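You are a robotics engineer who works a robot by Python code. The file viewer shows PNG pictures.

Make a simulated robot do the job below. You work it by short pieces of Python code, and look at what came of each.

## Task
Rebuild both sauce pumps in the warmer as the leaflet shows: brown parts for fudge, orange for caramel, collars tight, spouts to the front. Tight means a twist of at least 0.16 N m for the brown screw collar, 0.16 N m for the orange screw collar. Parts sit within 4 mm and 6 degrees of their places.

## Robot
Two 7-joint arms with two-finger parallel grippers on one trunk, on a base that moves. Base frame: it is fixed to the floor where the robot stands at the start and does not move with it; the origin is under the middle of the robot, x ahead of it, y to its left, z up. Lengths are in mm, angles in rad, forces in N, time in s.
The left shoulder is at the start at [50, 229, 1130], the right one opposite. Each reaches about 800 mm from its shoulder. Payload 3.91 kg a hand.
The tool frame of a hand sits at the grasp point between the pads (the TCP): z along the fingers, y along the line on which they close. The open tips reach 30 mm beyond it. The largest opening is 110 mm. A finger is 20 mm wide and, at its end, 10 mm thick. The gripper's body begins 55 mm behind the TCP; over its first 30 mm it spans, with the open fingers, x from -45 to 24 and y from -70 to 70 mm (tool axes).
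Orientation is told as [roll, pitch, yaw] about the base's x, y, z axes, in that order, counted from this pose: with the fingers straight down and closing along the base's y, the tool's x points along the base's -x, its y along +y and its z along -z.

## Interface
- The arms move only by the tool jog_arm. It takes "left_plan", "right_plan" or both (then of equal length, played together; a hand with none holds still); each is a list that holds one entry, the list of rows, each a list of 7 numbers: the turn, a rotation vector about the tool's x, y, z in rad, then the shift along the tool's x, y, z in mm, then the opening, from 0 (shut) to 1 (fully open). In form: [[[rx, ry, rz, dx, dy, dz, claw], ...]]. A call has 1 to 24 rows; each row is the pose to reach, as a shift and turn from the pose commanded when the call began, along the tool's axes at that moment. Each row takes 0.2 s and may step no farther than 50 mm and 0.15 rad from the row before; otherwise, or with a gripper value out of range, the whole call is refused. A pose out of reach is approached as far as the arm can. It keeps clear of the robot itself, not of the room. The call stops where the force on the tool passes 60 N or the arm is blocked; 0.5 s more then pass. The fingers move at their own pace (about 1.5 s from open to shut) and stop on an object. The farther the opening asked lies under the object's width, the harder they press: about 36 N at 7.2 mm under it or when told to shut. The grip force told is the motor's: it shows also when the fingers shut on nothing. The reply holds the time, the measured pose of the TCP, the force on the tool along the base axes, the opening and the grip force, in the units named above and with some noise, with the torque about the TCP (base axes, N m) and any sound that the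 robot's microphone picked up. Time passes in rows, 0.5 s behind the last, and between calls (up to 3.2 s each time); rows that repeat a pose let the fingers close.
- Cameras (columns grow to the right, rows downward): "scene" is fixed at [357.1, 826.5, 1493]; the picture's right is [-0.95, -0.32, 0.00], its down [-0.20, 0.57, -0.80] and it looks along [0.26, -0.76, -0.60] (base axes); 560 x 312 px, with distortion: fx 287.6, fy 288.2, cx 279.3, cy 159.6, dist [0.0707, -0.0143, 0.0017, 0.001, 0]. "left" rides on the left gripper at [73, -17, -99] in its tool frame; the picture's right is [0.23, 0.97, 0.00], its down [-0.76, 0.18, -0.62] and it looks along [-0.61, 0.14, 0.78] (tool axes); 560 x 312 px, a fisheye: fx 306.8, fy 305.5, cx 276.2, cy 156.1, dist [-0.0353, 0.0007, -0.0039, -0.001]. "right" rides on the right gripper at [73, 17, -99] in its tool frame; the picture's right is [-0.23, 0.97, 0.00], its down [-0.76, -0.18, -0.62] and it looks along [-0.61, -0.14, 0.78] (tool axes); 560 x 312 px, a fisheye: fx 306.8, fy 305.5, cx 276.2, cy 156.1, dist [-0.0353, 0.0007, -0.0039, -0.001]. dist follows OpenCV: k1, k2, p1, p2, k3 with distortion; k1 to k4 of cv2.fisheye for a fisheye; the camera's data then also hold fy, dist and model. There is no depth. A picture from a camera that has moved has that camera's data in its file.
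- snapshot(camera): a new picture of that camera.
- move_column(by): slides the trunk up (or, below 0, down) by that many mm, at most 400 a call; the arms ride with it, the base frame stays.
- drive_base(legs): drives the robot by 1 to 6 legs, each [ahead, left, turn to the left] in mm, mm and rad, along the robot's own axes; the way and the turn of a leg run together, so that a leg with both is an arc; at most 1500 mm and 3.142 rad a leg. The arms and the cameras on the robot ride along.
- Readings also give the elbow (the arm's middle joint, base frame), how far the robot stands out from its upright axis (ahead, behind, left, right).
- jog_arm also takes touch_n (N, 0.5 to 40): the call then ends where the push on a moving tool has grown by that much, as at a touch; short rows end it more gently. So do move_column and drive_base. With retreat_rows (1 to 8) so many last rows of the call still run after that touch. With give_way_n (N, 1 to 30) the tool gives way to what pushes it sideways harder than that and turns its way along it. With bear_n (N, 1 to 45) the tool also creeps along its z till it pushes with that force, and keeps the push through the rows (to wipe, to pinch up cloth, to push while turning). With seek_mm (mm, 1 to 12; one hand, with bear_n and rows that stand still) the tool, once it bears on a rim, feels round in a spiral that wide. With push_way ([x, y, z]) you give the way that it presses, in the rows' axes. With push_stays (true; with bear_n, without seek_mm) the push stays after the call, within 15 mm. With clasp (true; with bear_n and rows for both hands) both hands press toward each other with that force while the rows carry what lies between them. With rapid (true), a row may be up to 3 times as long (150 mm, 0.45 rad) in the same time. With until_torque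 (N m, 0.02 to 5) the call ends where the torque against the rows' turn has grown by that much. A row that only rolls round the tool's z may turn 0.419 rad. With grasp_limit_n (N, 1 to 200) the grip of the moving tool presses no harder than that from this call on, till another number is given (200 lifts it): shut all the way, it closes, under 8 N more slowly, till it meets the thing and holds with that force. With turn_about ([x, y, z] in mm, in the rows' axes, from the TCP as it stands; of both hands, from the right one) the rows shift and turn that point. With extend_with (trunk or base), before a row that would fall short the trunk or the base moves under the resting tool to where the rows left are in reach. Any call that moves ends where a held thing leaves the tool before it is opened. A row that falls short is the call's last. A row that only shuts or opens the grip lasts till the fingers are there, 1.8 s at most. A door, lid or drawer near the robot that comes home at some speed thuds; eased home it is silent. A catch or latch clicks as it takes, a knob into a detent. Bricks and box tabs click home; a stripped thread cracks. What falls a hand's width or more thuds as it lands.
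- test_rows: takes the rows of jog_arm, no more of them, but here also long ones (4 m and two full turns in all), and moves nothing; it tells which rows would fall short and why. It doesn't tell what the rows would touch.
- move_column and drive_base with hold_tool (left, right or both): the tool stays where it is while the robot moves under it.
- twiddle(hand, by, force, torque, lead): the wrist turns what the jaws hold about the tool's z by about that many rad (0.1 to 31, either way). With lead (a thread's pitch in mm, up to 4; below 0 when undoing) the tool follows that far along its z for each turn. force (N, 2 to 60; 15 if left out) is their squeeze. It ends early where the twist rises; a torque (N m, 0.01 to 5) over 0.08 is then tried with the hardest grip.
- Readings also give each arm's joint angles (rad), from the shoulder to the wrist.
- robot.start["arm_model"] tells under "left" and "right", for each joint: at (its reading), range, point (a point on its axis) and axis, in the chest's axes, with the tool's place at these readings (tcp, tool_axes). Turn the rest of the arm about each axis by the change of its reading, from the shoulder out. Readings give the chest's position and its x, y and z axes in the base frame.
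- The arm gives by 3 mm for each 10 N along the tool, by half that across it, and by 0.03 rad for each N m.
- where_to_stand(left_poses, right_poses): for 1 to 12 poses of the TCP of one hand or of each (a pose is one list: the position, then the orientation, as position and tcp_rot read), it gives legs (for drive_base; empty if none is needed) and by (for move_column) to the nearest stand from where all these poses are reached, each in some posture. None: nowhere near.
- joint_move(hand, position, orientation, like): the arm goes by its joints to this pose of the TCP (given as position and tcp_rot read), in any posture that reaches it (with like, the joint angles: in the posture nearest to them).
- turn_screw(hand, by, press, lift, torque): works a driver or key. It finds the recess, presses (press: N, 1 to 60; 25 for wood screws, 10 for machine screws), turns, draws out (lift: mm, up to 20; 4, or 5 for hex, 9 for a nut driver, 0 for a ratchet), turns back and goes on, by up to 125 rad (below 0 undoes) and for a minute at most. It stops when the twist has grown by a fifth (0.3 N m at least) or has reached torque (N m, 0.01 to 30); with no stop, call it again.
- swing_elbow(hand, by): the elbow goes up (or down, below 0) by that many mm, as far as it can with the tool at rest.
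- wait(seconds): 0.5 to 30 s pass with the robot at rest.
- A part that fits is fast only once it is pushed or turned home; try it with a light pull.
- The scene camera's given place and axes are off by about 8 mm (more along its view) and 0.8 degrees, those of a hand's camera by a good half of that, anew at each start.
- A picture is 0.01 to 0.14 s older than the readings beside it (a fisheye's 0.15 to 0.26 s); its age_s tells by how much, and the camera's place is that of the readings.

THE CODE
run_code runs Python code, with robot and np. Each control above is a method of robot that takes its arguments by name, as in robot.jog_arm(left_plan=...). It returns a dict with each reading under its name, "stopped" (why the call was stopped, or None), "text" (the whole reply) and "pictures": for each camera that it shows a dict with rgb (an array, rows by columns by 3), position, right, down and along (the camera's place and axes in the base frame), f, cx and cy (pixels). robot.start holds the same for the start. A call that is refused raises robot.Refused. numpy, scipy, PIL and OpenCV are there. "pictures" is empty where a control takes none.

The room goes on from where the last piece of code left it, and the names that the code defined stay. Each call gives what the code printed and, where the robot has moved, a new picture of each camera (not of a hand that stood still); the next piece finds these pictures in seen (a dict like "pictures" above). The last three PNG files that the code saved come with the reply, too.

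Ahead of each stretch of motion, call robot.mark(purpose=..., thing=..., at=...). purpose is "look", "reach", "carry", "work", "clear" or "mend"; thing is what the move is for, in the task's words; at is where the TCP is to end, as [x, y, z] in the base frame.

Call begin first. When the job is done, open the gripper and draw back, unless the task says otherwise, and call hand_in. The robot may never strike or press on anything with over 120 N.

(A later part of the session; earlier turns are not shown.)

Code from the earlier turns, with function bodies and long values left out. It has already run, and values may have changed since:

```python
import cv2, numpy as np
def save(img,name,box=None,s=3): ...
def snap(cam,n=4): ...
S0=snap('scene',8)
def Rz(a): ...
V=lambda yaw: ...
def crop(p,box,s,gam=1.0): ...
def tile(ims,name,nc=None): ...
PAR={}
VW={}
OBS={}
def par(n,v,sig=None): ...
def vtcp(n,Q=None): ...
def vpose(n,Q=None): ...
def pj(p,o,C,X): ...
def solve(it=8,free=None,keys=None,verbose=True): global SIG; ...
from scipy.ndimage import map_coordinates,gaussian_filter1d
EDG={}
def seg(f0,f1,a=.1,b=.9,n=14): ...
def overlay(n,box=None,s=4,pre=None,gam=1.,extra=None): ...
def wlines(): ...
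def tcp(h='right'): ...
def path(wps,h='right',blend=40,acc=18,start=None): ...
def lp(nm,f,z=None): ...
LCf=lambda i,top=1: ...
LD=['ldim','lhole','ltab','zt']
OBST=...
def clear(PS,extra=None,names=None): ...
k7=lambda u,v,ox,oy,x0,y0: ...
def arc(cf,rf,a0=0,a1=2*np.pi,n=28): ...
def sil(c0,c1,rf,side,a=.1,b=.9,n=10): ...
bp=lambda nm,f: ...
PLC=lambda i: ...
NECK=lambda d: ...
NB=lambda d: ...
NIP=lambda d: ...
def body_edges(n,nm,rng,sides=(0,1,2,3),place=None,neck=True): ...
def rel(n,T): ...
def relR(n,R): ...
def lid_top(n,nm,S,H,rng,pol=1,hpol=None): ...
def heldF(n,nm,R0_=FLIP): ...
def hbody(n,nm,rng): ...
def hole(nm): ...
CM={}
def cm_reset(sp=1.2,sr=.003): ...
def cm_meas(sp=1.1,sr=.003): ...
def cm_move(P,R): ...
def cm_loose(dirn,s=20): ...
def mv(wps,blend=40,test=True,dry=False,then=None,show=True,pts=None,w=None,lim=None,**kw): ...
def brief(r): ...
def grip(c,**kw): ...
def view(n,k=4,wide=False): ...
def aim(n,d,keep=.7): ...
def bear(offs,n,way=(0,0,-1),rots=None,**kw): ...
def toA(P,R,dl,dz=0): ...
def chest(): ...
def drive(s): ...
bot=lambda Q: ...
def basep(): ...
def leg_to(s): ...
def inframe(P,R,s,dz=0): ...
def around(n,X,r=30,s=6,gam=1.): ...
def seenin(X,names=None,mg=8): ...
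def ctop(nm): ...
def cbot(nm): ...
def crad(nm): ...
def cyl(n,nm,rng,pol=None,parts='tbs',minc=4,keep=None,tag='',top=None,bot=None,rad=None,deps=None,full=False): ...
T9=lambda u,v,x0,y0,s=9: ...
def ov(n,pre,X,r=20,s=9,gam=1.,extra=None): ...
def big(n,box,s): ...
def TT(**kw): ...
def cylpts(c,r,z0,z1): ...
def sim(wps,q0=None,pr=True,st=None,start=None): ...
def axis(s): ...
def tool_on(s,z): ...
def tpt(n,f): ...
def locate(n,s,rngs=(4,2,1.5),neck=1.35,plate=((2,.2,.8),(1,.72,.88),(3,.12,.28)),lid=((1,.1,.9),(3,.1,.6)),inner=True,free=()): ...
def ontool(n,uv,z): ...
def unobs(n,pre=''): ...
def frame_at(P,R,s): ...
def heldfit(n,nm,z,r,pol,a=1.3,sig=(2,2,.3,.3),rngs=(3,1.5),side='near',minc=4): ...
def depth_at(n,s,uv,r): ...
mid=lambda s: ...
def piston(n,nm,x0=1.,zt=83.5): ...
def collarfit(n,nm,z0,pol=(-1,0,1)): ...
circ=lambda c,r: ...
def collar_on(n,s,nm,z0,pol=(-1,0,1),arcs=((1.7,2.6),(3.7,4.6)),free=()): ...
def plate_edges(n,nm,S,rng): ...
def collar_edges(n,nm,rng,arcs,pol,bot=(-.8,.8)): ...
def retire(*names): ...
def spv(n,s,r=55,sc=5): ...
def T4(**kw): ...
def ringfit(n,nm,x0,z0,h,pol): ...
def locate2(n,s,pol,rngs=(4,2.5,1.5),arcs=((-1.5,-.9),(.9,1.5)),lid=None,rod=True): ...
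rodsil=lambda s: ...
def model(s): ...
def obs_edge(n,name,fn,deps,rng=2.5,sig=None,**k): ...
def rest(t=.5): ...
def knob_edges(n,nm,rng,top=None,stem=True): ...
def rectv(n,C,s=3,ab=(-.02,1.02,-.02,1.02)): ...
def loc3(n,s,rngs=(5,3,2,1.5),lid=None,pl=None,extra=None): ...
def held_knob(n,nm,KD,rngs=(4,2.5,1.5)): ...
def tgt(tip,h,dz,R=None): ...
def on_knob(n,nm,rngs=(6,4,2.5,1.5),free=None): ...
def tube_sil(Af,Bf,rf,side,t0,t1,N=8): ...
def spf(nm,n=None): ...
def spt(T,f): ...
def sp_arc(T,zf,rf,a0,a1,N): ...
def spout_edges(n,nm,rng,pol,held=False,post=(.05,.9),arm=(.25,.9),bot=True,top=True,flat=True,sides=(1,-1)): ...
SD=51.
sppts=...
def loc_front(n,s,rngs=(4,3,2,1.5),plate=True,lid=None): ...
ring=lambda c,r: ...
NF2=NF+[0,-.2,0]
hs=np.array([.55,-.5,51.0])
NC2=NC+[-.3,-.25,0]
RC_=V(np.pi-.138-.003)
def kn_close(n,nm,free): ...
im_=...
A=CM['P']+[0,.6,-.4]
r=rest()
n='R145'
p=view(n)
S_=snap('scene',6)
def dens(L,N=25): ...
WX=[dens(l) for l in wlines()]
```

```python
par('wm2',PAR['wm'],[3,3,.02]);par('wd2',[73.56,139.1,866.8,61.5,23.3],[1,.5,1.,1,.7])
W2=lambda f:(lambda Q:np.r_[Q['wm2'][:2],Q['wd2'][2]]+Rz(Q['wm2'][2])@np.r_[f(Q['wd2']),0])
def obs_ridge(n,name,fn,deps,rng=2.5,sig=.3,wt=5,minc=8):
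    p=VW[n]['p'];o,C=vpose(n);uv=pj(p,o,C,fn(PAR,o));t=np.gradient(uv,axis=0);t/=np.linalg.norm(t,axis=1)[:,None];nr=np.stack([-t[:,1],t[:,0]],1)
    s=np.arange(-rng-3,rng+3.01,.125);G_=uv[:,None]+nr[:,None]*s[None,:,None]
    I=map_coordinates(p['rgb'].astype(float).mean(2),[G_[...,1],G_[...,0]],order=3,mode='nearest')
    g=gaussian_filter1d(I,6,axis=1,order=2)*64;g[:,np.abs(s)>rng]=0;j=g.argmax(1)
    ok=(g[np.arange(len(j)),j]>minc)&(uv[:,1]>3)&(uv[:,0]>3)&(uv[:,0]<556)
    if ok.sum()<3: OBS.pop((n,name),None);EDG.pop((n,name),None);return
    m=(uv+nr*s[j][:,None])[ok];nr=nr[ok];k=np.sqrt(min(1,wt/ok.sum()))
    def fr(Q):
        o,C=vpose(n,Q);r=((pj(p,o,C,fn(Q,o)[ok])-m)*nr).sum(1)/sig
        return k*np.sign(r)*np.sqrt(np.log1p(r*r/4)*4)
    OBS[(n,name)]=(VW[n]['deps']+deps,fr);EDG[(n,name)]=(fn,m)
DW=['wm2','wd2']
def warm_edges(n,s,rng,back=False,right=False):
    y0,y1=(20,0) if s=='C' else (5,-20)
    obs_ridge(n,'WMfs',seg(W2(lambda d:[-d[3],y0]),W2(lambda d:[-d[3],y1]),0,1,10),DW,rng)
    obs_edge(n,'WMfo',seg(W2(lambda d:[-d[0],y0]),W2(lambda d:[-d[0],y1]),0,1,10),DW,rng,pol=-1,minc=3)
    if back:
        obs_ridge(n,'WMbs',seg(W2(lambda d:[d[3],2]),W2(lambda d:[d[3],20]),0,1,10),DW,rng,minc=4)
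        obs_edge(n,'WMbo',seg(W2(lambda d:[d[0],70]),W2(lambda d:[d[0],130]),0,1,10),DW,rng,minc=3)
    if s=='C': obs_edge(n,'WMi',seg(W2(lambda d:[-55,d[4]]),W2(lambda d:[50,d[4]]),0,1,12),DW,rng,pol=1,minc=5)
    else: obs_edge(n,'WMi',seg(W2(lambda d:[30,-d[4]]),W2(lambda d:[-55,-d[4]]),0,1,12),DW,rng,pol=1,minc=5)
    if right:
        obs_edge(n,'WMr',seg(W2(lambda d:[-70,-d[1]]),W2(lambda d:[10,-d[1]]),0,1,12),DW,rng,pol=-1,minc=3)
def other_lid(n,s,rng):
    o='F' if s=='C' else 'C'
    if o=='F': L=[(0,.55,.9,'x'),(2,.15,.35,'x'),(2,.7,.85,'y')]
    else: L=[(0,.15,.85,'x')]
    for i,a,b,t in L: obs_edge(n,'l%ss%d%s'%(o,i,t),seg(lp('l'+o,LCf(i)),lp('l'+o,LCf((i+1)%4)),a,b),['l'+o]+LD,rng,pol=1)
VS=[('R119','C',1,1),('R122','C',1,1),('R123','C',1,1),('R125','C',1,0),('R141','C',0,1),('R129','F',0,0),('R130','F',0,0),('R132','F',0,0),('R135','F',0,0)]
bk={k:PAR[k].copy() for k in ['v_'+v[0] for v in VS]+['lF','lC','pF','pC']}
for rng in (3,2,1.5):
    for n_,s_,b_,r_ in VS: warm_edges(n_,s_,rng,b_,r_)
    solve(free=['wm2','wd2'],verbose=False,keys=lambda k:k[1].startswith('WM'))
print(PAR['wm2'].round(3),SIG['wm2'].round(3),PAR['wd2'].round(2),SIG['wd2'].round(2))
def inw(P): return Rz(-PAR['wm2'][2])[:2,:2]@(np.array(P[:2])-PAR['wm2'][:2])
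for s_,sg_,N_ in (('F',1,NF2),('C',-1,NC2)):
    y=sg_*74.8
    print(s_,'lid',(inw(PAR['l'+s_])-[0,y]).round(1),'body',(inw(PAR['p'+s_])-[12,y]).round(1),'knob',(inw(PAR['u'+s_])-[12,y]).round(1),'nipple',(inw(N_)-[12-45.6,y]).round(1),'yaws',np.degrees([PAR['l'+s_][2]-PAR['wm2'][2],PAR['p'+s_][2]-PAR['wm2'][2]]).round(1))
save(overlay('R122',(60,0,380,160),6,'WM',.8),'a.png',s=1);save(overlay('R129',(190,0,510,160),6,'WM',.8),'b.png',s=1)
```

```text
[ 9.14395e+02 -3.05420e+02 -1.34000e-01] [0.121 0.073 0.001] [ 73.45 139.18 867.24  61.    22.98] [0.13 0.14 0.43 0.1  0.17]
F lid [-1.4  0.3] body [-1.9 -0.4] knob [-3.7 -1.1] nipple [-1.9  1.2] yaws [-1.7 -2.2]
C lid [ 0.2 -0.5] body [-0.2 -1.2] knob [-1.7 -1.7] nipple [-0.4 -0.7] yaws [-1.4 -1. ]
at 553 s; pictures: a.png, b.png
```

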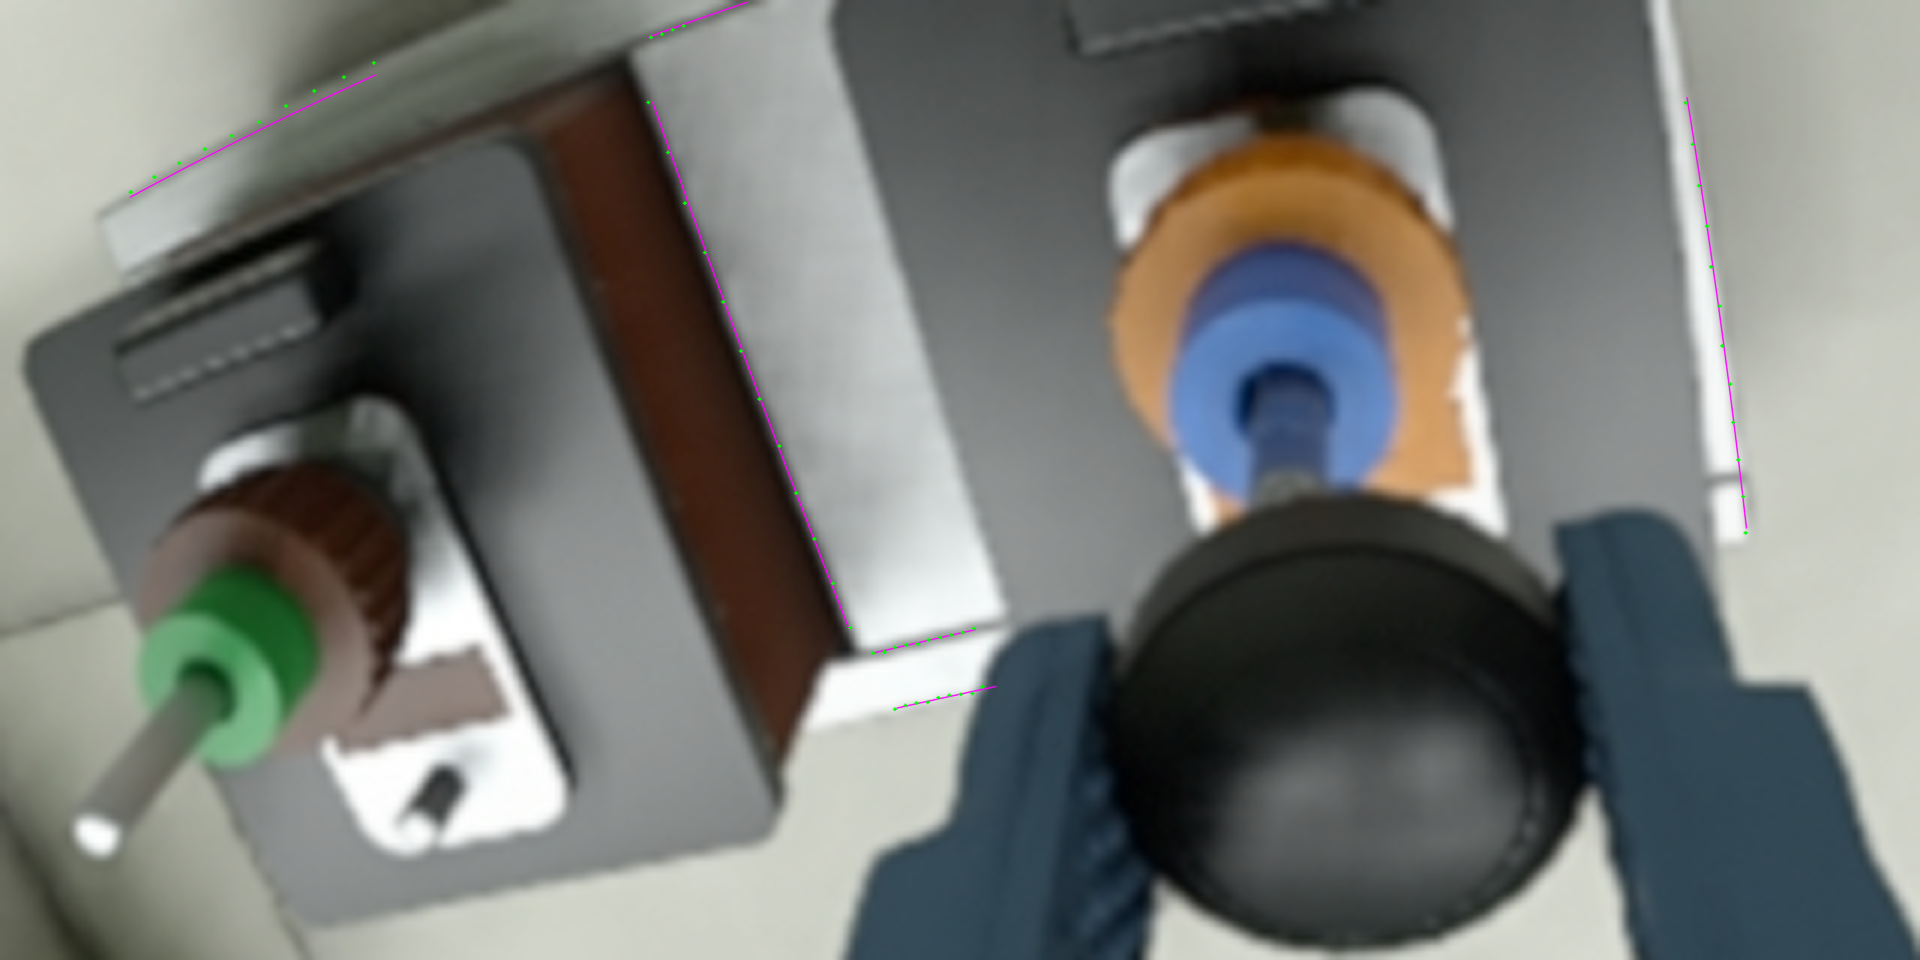

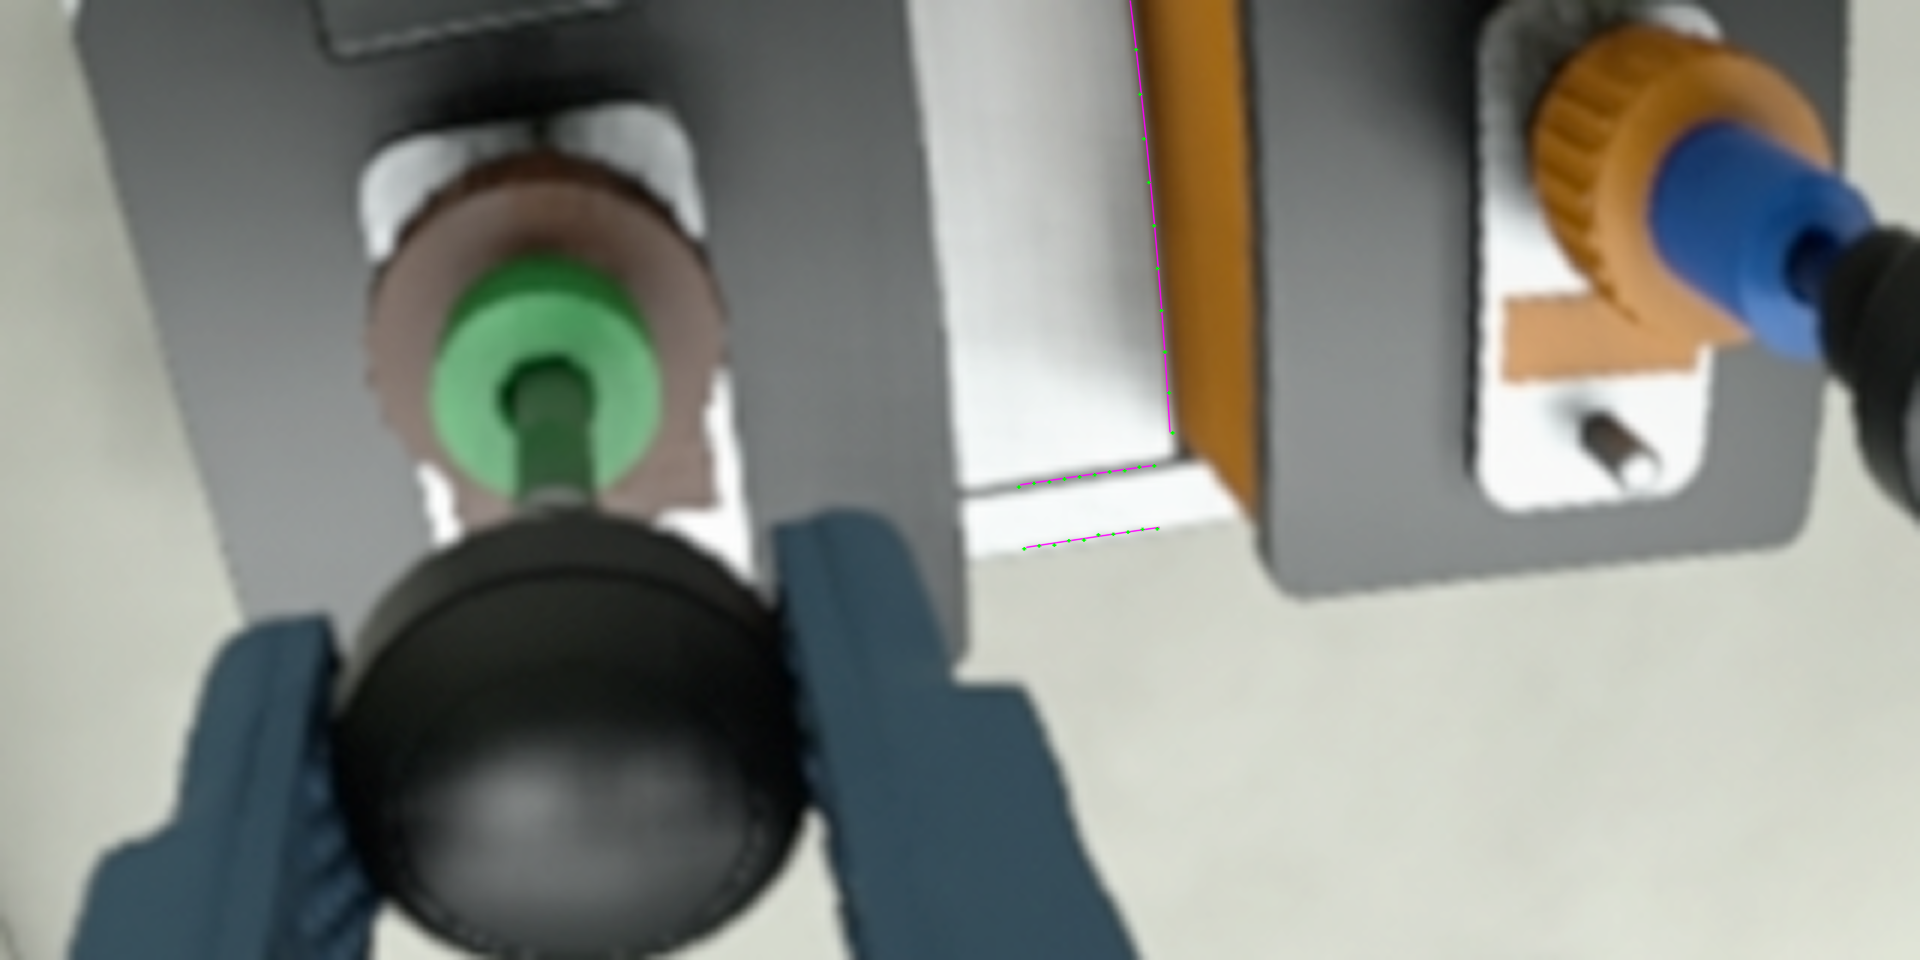

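```python
P0=CM['P'].copy()
OBST['spoutC_on']=sppts@RC_.T+np.r_[NC2[:2],NC2[2]-13.5+SD]
E_=np.array([885.,-305,1062])
robot.mark(purpose='clear',thing='orange spout on the caramel pump',at=[float(x) for x in E_])
r=grip(.28)
p=view('R146')
wps=[(P0+[-3,0,50],None,.28,25),(P0+[0,22,80],None,.34),(E_,V(np.pi-.134),.4)]
PS,_=path(wps,blend=20,start=(CM['P'],CM['R']));clear(PS,names=['knobC_on','knobF_on','spoutC_on','spoutF_on','leaf'])
r=mv(wps,blend=20,lim=5)
rest();p=view('R147',k=6);save(p['rgb'],'a.png',s=3)
S_=snap('scene',8);save(crop(S_,(205,50,295,130),14),'b.png',s=1)
```

```text
grip w 30.5 g 0.0 F [-0.5, 0.7, 0.8] 
7 {'leaf': (181, 6), 'knobC_on': (20, 2), 'knobF_on': (36, 6), 'spoutF_on': (75, 6), 'spoutC_on': (7, 0)}
t=555.6 p=[883.4, -306.4, 1062.3] rot=[-0.006, -0.001, 3.011] F=[-0.5, -0.4, -0.2] M=[0.01, -0.03, 0.0] w=43.1 g=0.0
   q=[1.056, 1.808, -0.888, 1.218, -1.517, 1.778, 0.22] el=[590.6, -312.5, 1187.6]
   rows 7 off [-1.  -1.7  0. ] [ 0.006 -0.     0.003]
at 556 s; pictures: scene, right, a.png, b.png
```

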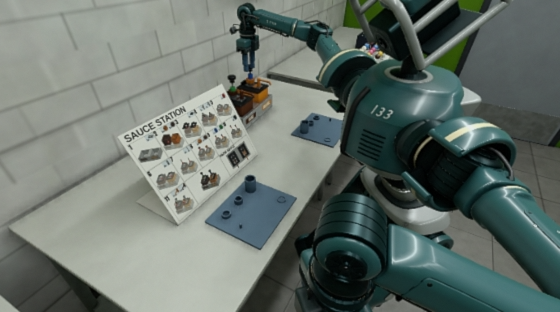

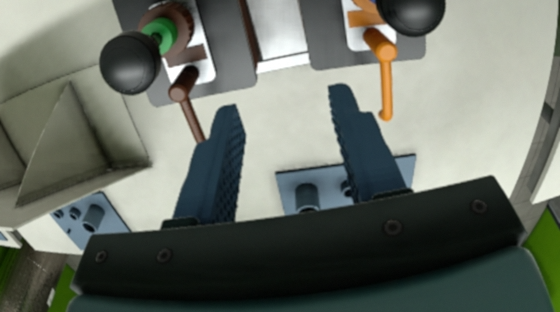

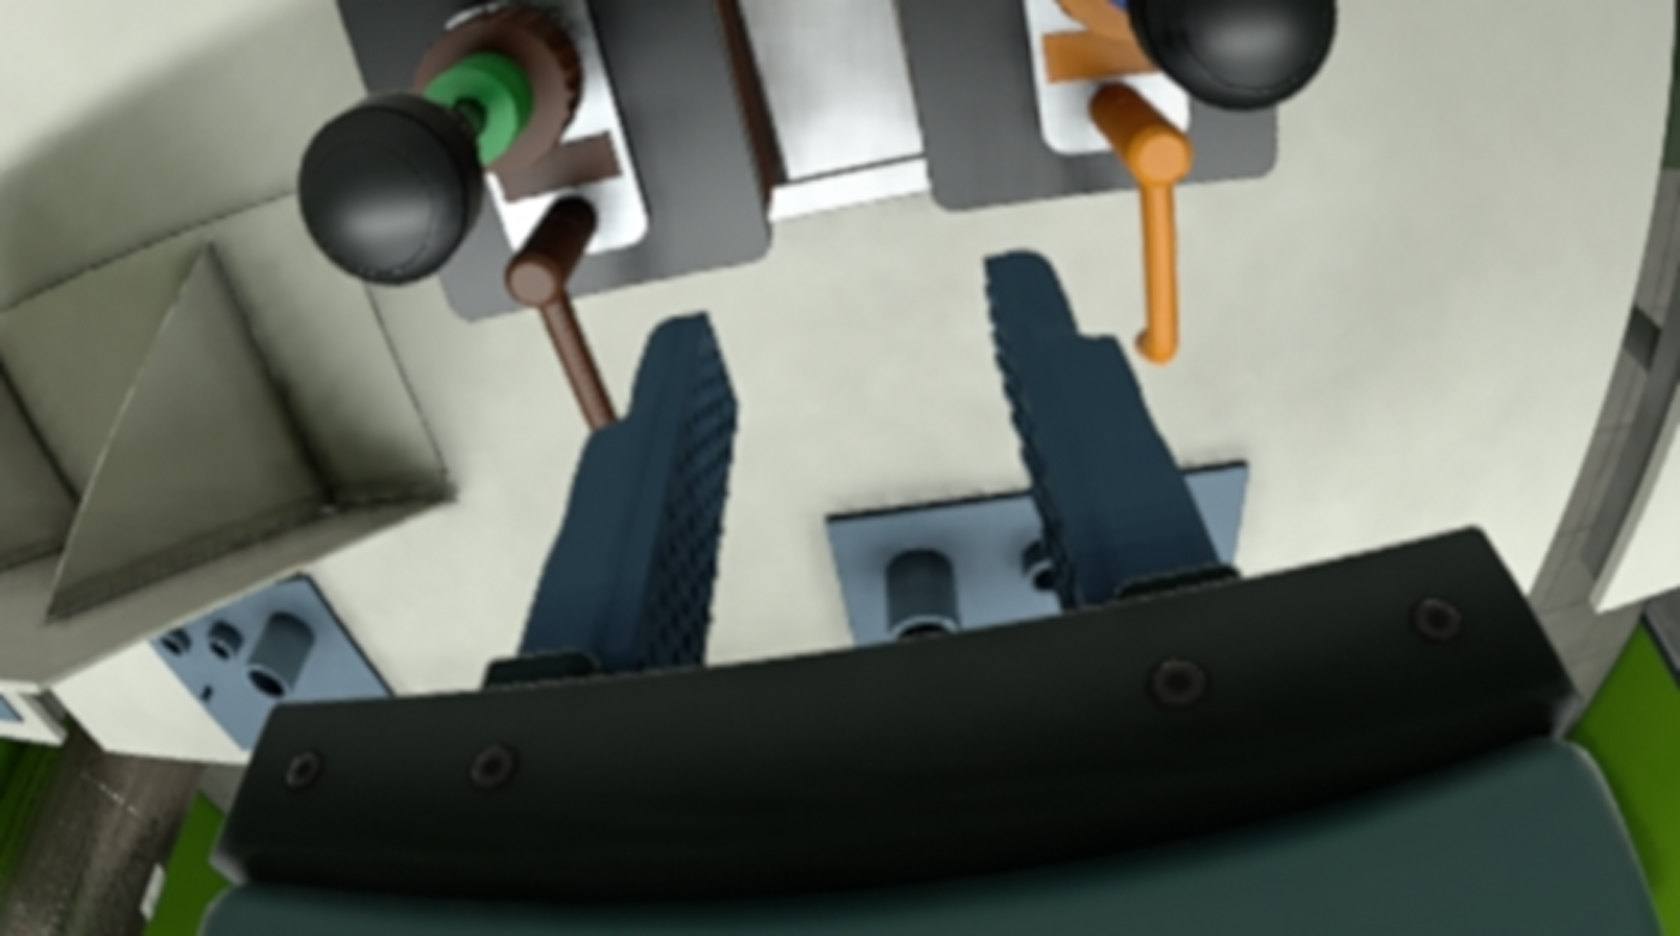

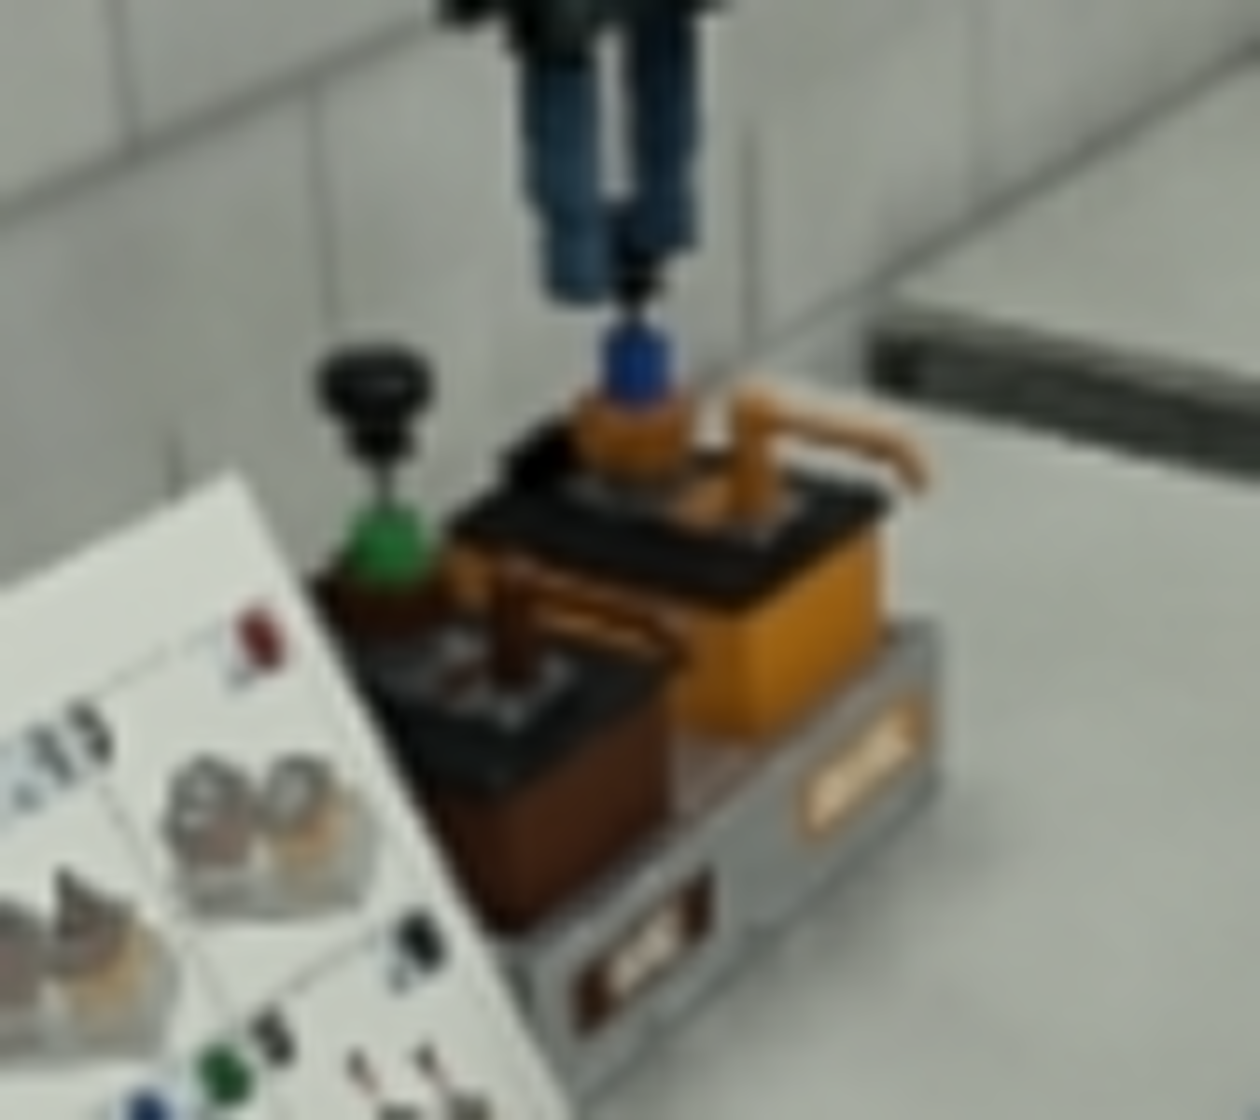

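```python
n='R147'
for s_ in 'FC':
    par('L'+s_,PAR['l'+s_],[3,3,.05,.15]);par('B'+s_,PAR['p'+s_],[3,3,.05,.15]);par('U'+s_,list(PAR['u'+s_][:2])+[1017.3,17.8,9.9],[3,3,.4,.1,.3])
par('XF',[*NF2[:2],926.2,-.148,0,0],[3,3,.5,.1,.04,.04]);par('XC',[*NC2[:2],925.8,-.138,0,0],[3,3,.5,.1,.04,.04])
FR=['v_'+n]+[a+b for a in 'LBUX' for b in 'FC']
for rng in (4,3,2,1.5):
    obs_ridge(n,'WMfs',seg(W2(lambda d:[-d[3],20]),W2(lambda d:[-d[3],-18]),0,1,14),DW,rng)
    obs_edge(n,'WMfo',seg(W2(lambda d:[-d[0],22]),W2(lambda d:[-d[0],-16]),0,1,14),DW,rng,pol=-1,minc=3)
    obs_edge(n,'WMi',seg(W2(lambda d:[-55,d[4]]),W2(lambda d:[-5,d[4]]),0,1,12),DW,rng,pol=1,minc=5)
    for s_,L in (('F',[(0,.1,.22,'a'),(0,.45,.9,'b'),(3,.1,.28,'a'),(3,.85,.93,'b')]),('C',[(0,.1,.55,'a'),(0,.72,.92,'b'),(1,.07,.22,''),(3,.5,.92,'')])):
        for i,a,b,t in L: obs_edge(n,'L%ss%d%s'%(s_,i,t),seg(lp('L'+s_,LCf(i)),lp('L'+s_,LCf((i+1)%4)),a,b),['L'+s_]+LD,rng,pol=1)
    plate_edges(n,'BF',[(0,.6,.82),(1,.1,.8),(3,.72,.88)],rng);plate_edges(n,'BC',[(0,.2,.42),(3,.5,.88)],rng)
    spout_edges(n,'XF',rng,1,post=(.05,.85),arm=(.35,.8));spout_edges(n,'XC',rng,(-.7,.1,1),post=(.05,.85),arm=(.3,.9))
    t=ctop('UF');obs_edge(n,'UFa',arc(t,crad('UF'),1.6,2.4,10),['UF'],rng,pol=1,minc=5);obs_edge(n,'UFb',arc(t,crad('UF'),3.9,4.7,10),['UF'],rng,pol=1,minc=5)
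    lo=lambda Q:Q['UF'][:3]-[0,0,Q['UF'][4]];obs_edge(n,'UFl',arc(lo,crad('UF'),-1.3,1.3,16),['UF'],rng,pol=1,minc=5)
    t=ctop('UC');obs_edge(n,'UCa',arc(t,crad('UC'),1.6,2.4,10),['UC'],rng,pol=1,minc=5);obs_edge(n,'UCb',arc(t,crad('UC'),3.9,4.7,10),['UC'],rng,pol=1,minc=5)
    lo2=lambda Q:Q['UC'][:3]-[0,0,Q['UC'][4]];obs_edge(n,'UCl',arc(lo2,crad('UC'),-1.3,1.3,16),['UC'],rng,pol=1,minc=5)
    solve(free=FR,verbose=False,keys=lambda k:k[0]==n)
print(PAR['v_'+n].round(3))
for s_,sg_ in (('F',1),('C',-1)):
    y=sg_*74.7;w_=PAR['wm2'][2]
    print(s_,'lid',(inw(PAR['L'+s_])-[0,y]).round(1),'body',(inw(PAR['B'+s_])-[12,y]).round(1),'knob',(inw(PAR['U'+s_])-[12,y]).round(1),PAR['U'+s_][2].round(1),SIG['U'+s_][:2].round(2),'spout',(inw(PAR['X'+s_])-[12-45.6,y]).round(1),PAR['X'+s_][2].round(1))
    print('   yaw lid/body/spout',np.degrees([PAR['L'+s_][2]-w_,PAR['B'+s_][2]-w_,PAR['X'+s_][3]-w_]).round(1),'spout lean',np.degrees(PAR['X'+s_][4:]).round(1))
save(overlay(n,(90,0,280,150),9,None,.7),'a.png',s=1);save(overlay(n,(270,0,460,150),9,None,.7),'b.png',s=1)
```

```text
[-0.686  0.942 -0.175  0.001  0.    -0.   ]
F lid [-1.2  0.8] body [-1.4 -0.4] knob [-2.5 -0.2] 1017.2 [0.22 0.36] spout [-2.2  2. ] 925.9
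   yaw lid/body/spout [-1.8 -2.6 -0.4] spout lean [0.4 0.8]
C lid [ 0.1 -0.5] body [-0.7 -1.6] knob [-1.6 -2.6] 1017.3 [0.29 0.29] spout [-1.5 -1. ] 925.7
   yaw lid/body/spout [-1.3 -1.1 -0.1] spout lean [ 0.3 -0.2]
at 556 s; pictures: a.png, b.png
```

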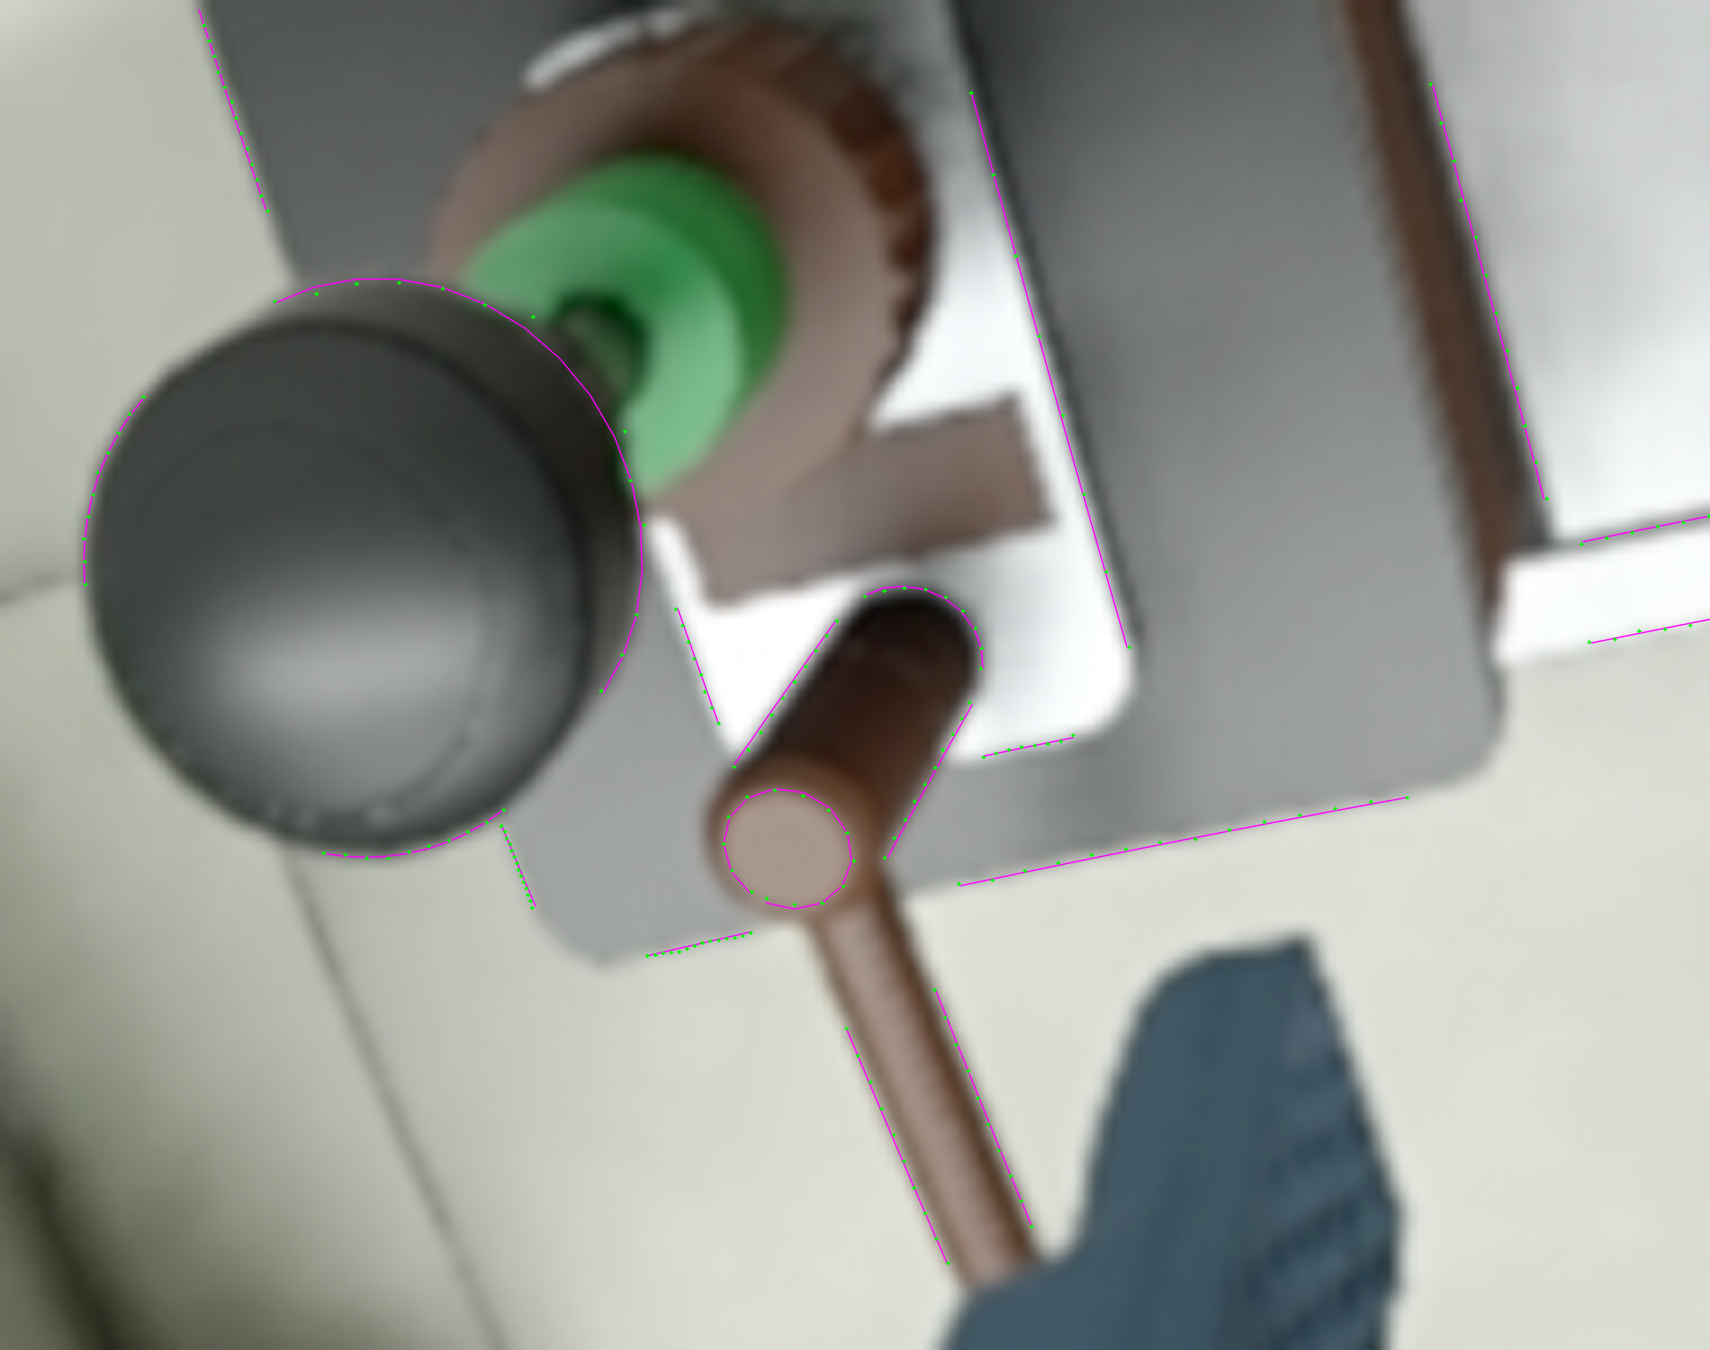

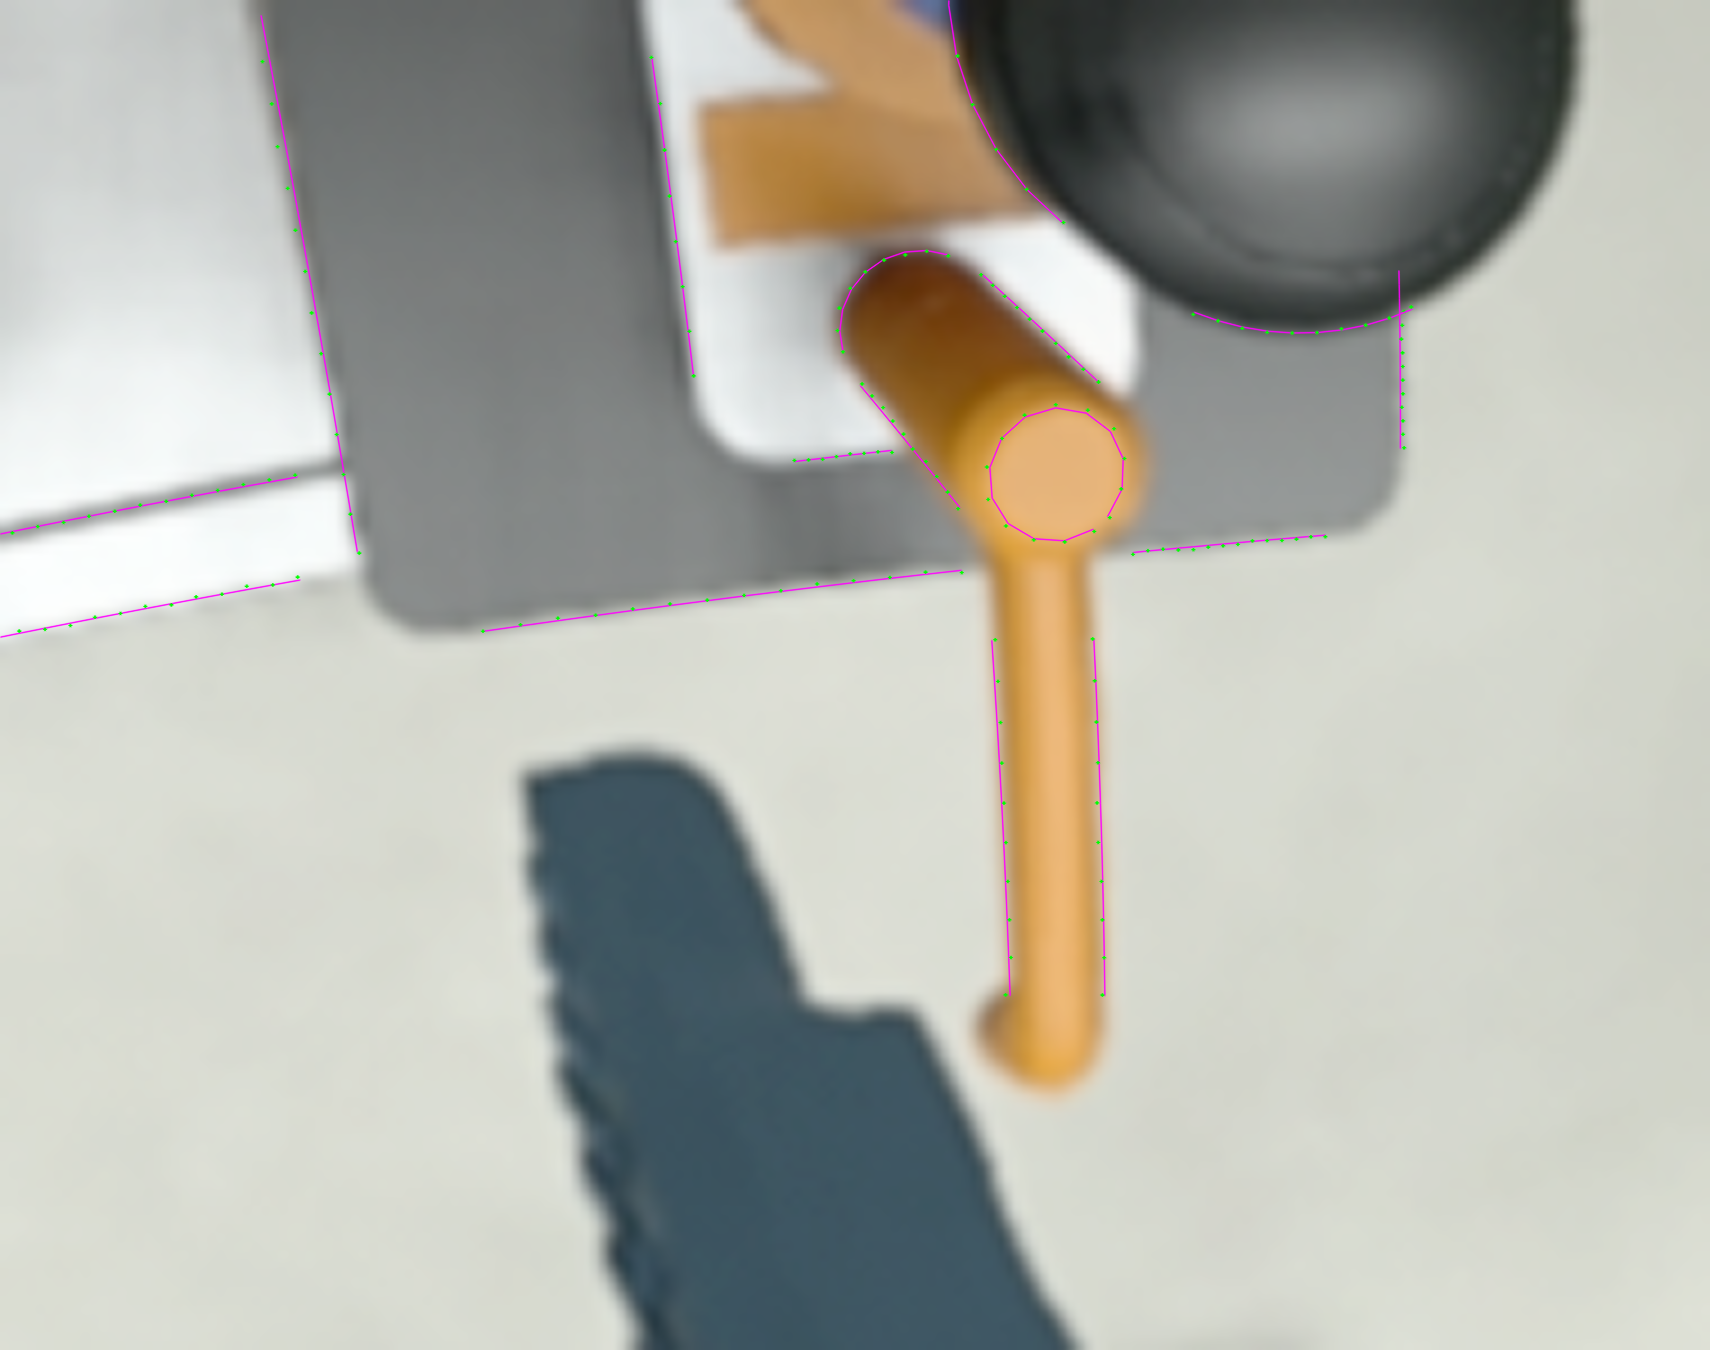

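```python
E_=np.array([735.,-285,1050])
wps=[(E_,None,.7)]
PS,_=path(wps,start=(CM['P'],CM['R']));clear(PS,names=['knobC_on','knobF_on','spoutC_on','spoutF_on','leaf'])
robot.mark(purpose='clear',thing='both sauce pumps in the warmer',at=[float(x) for x in E_])
r=mv(wps,lim=10)
S_=snap('scene',8)
tile([crop(S0,(60,30,360,270),3),crop(S_,(60,30,360,270),3)],'a.png');save(crop(S_,(205,50,295,130),14),'b.png',s=1)
```

```text
7 {'leaf': (181, 1), 'knobC_on': (42, 0), 'knobF_on': (43, 0), 'spoutF_on': (72, 2), 'spoutC_on': (69, 2)}
t=558.4 p=[734.8, -283.7, 1049.6] rot=[-0.001, 0.003, 3.011] F=[-0.9, 0.1, 0.9] M=[-0.01, 0.0, 0.01] w=76.9 g=0.2
   q=[1.255, 2.313, -1.201, 1.895, -1.328, 1.623, 0.391] el=[439.5, -344.0, 1216.2]
   rows 7 off [-0.2  0.4 -0.8] [-0.    -0.004  0.003]
at 558 s; pictures: scene, right, a.png, b.png
```

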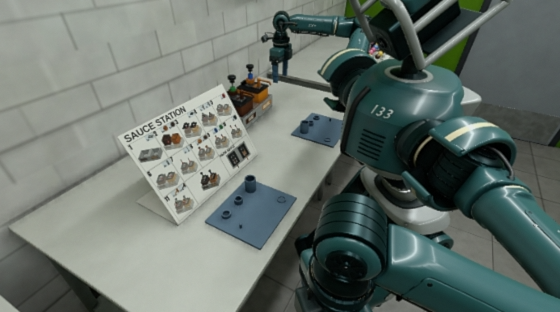

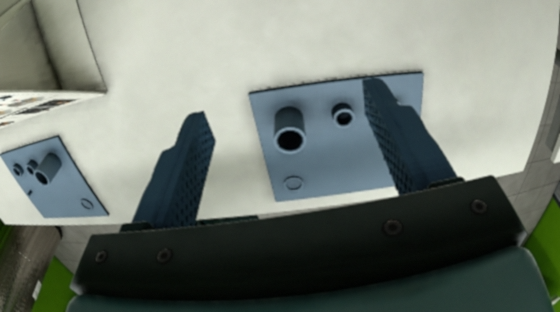

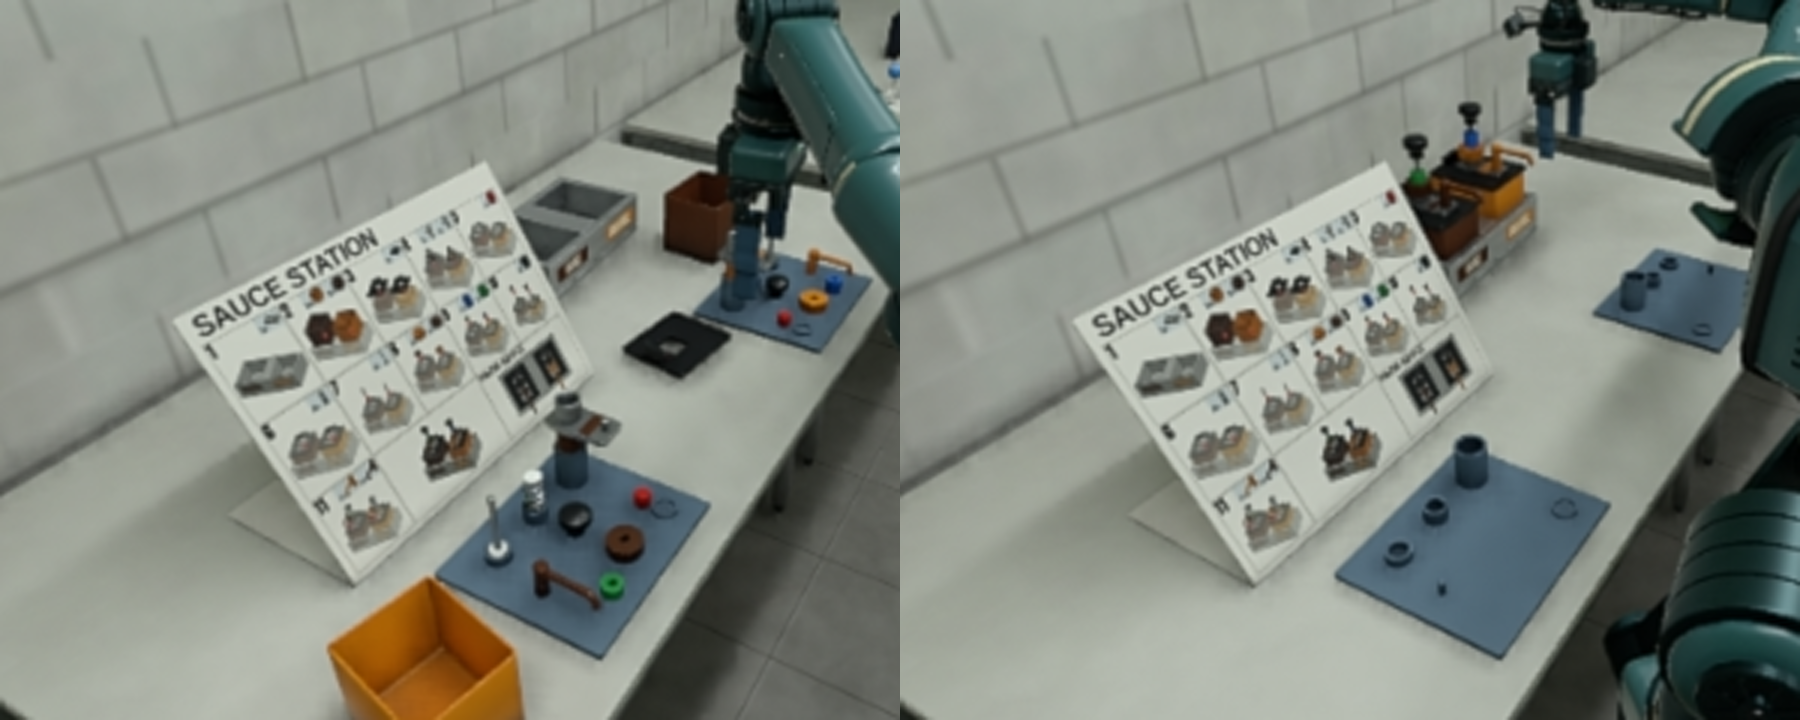

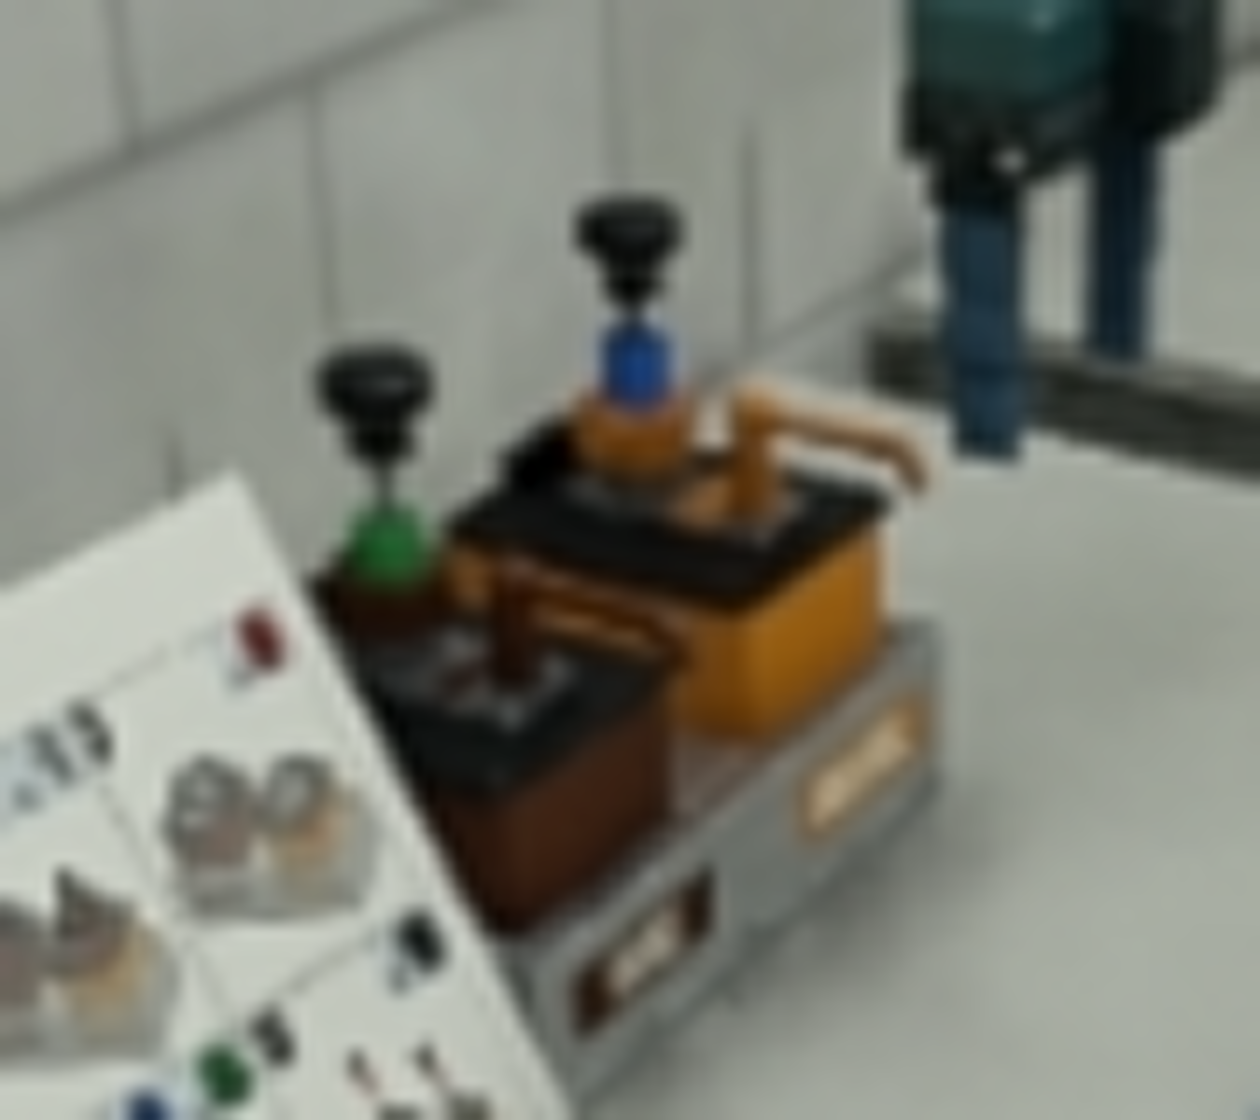

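Request:
hand_in()

```text
Handed in.
```

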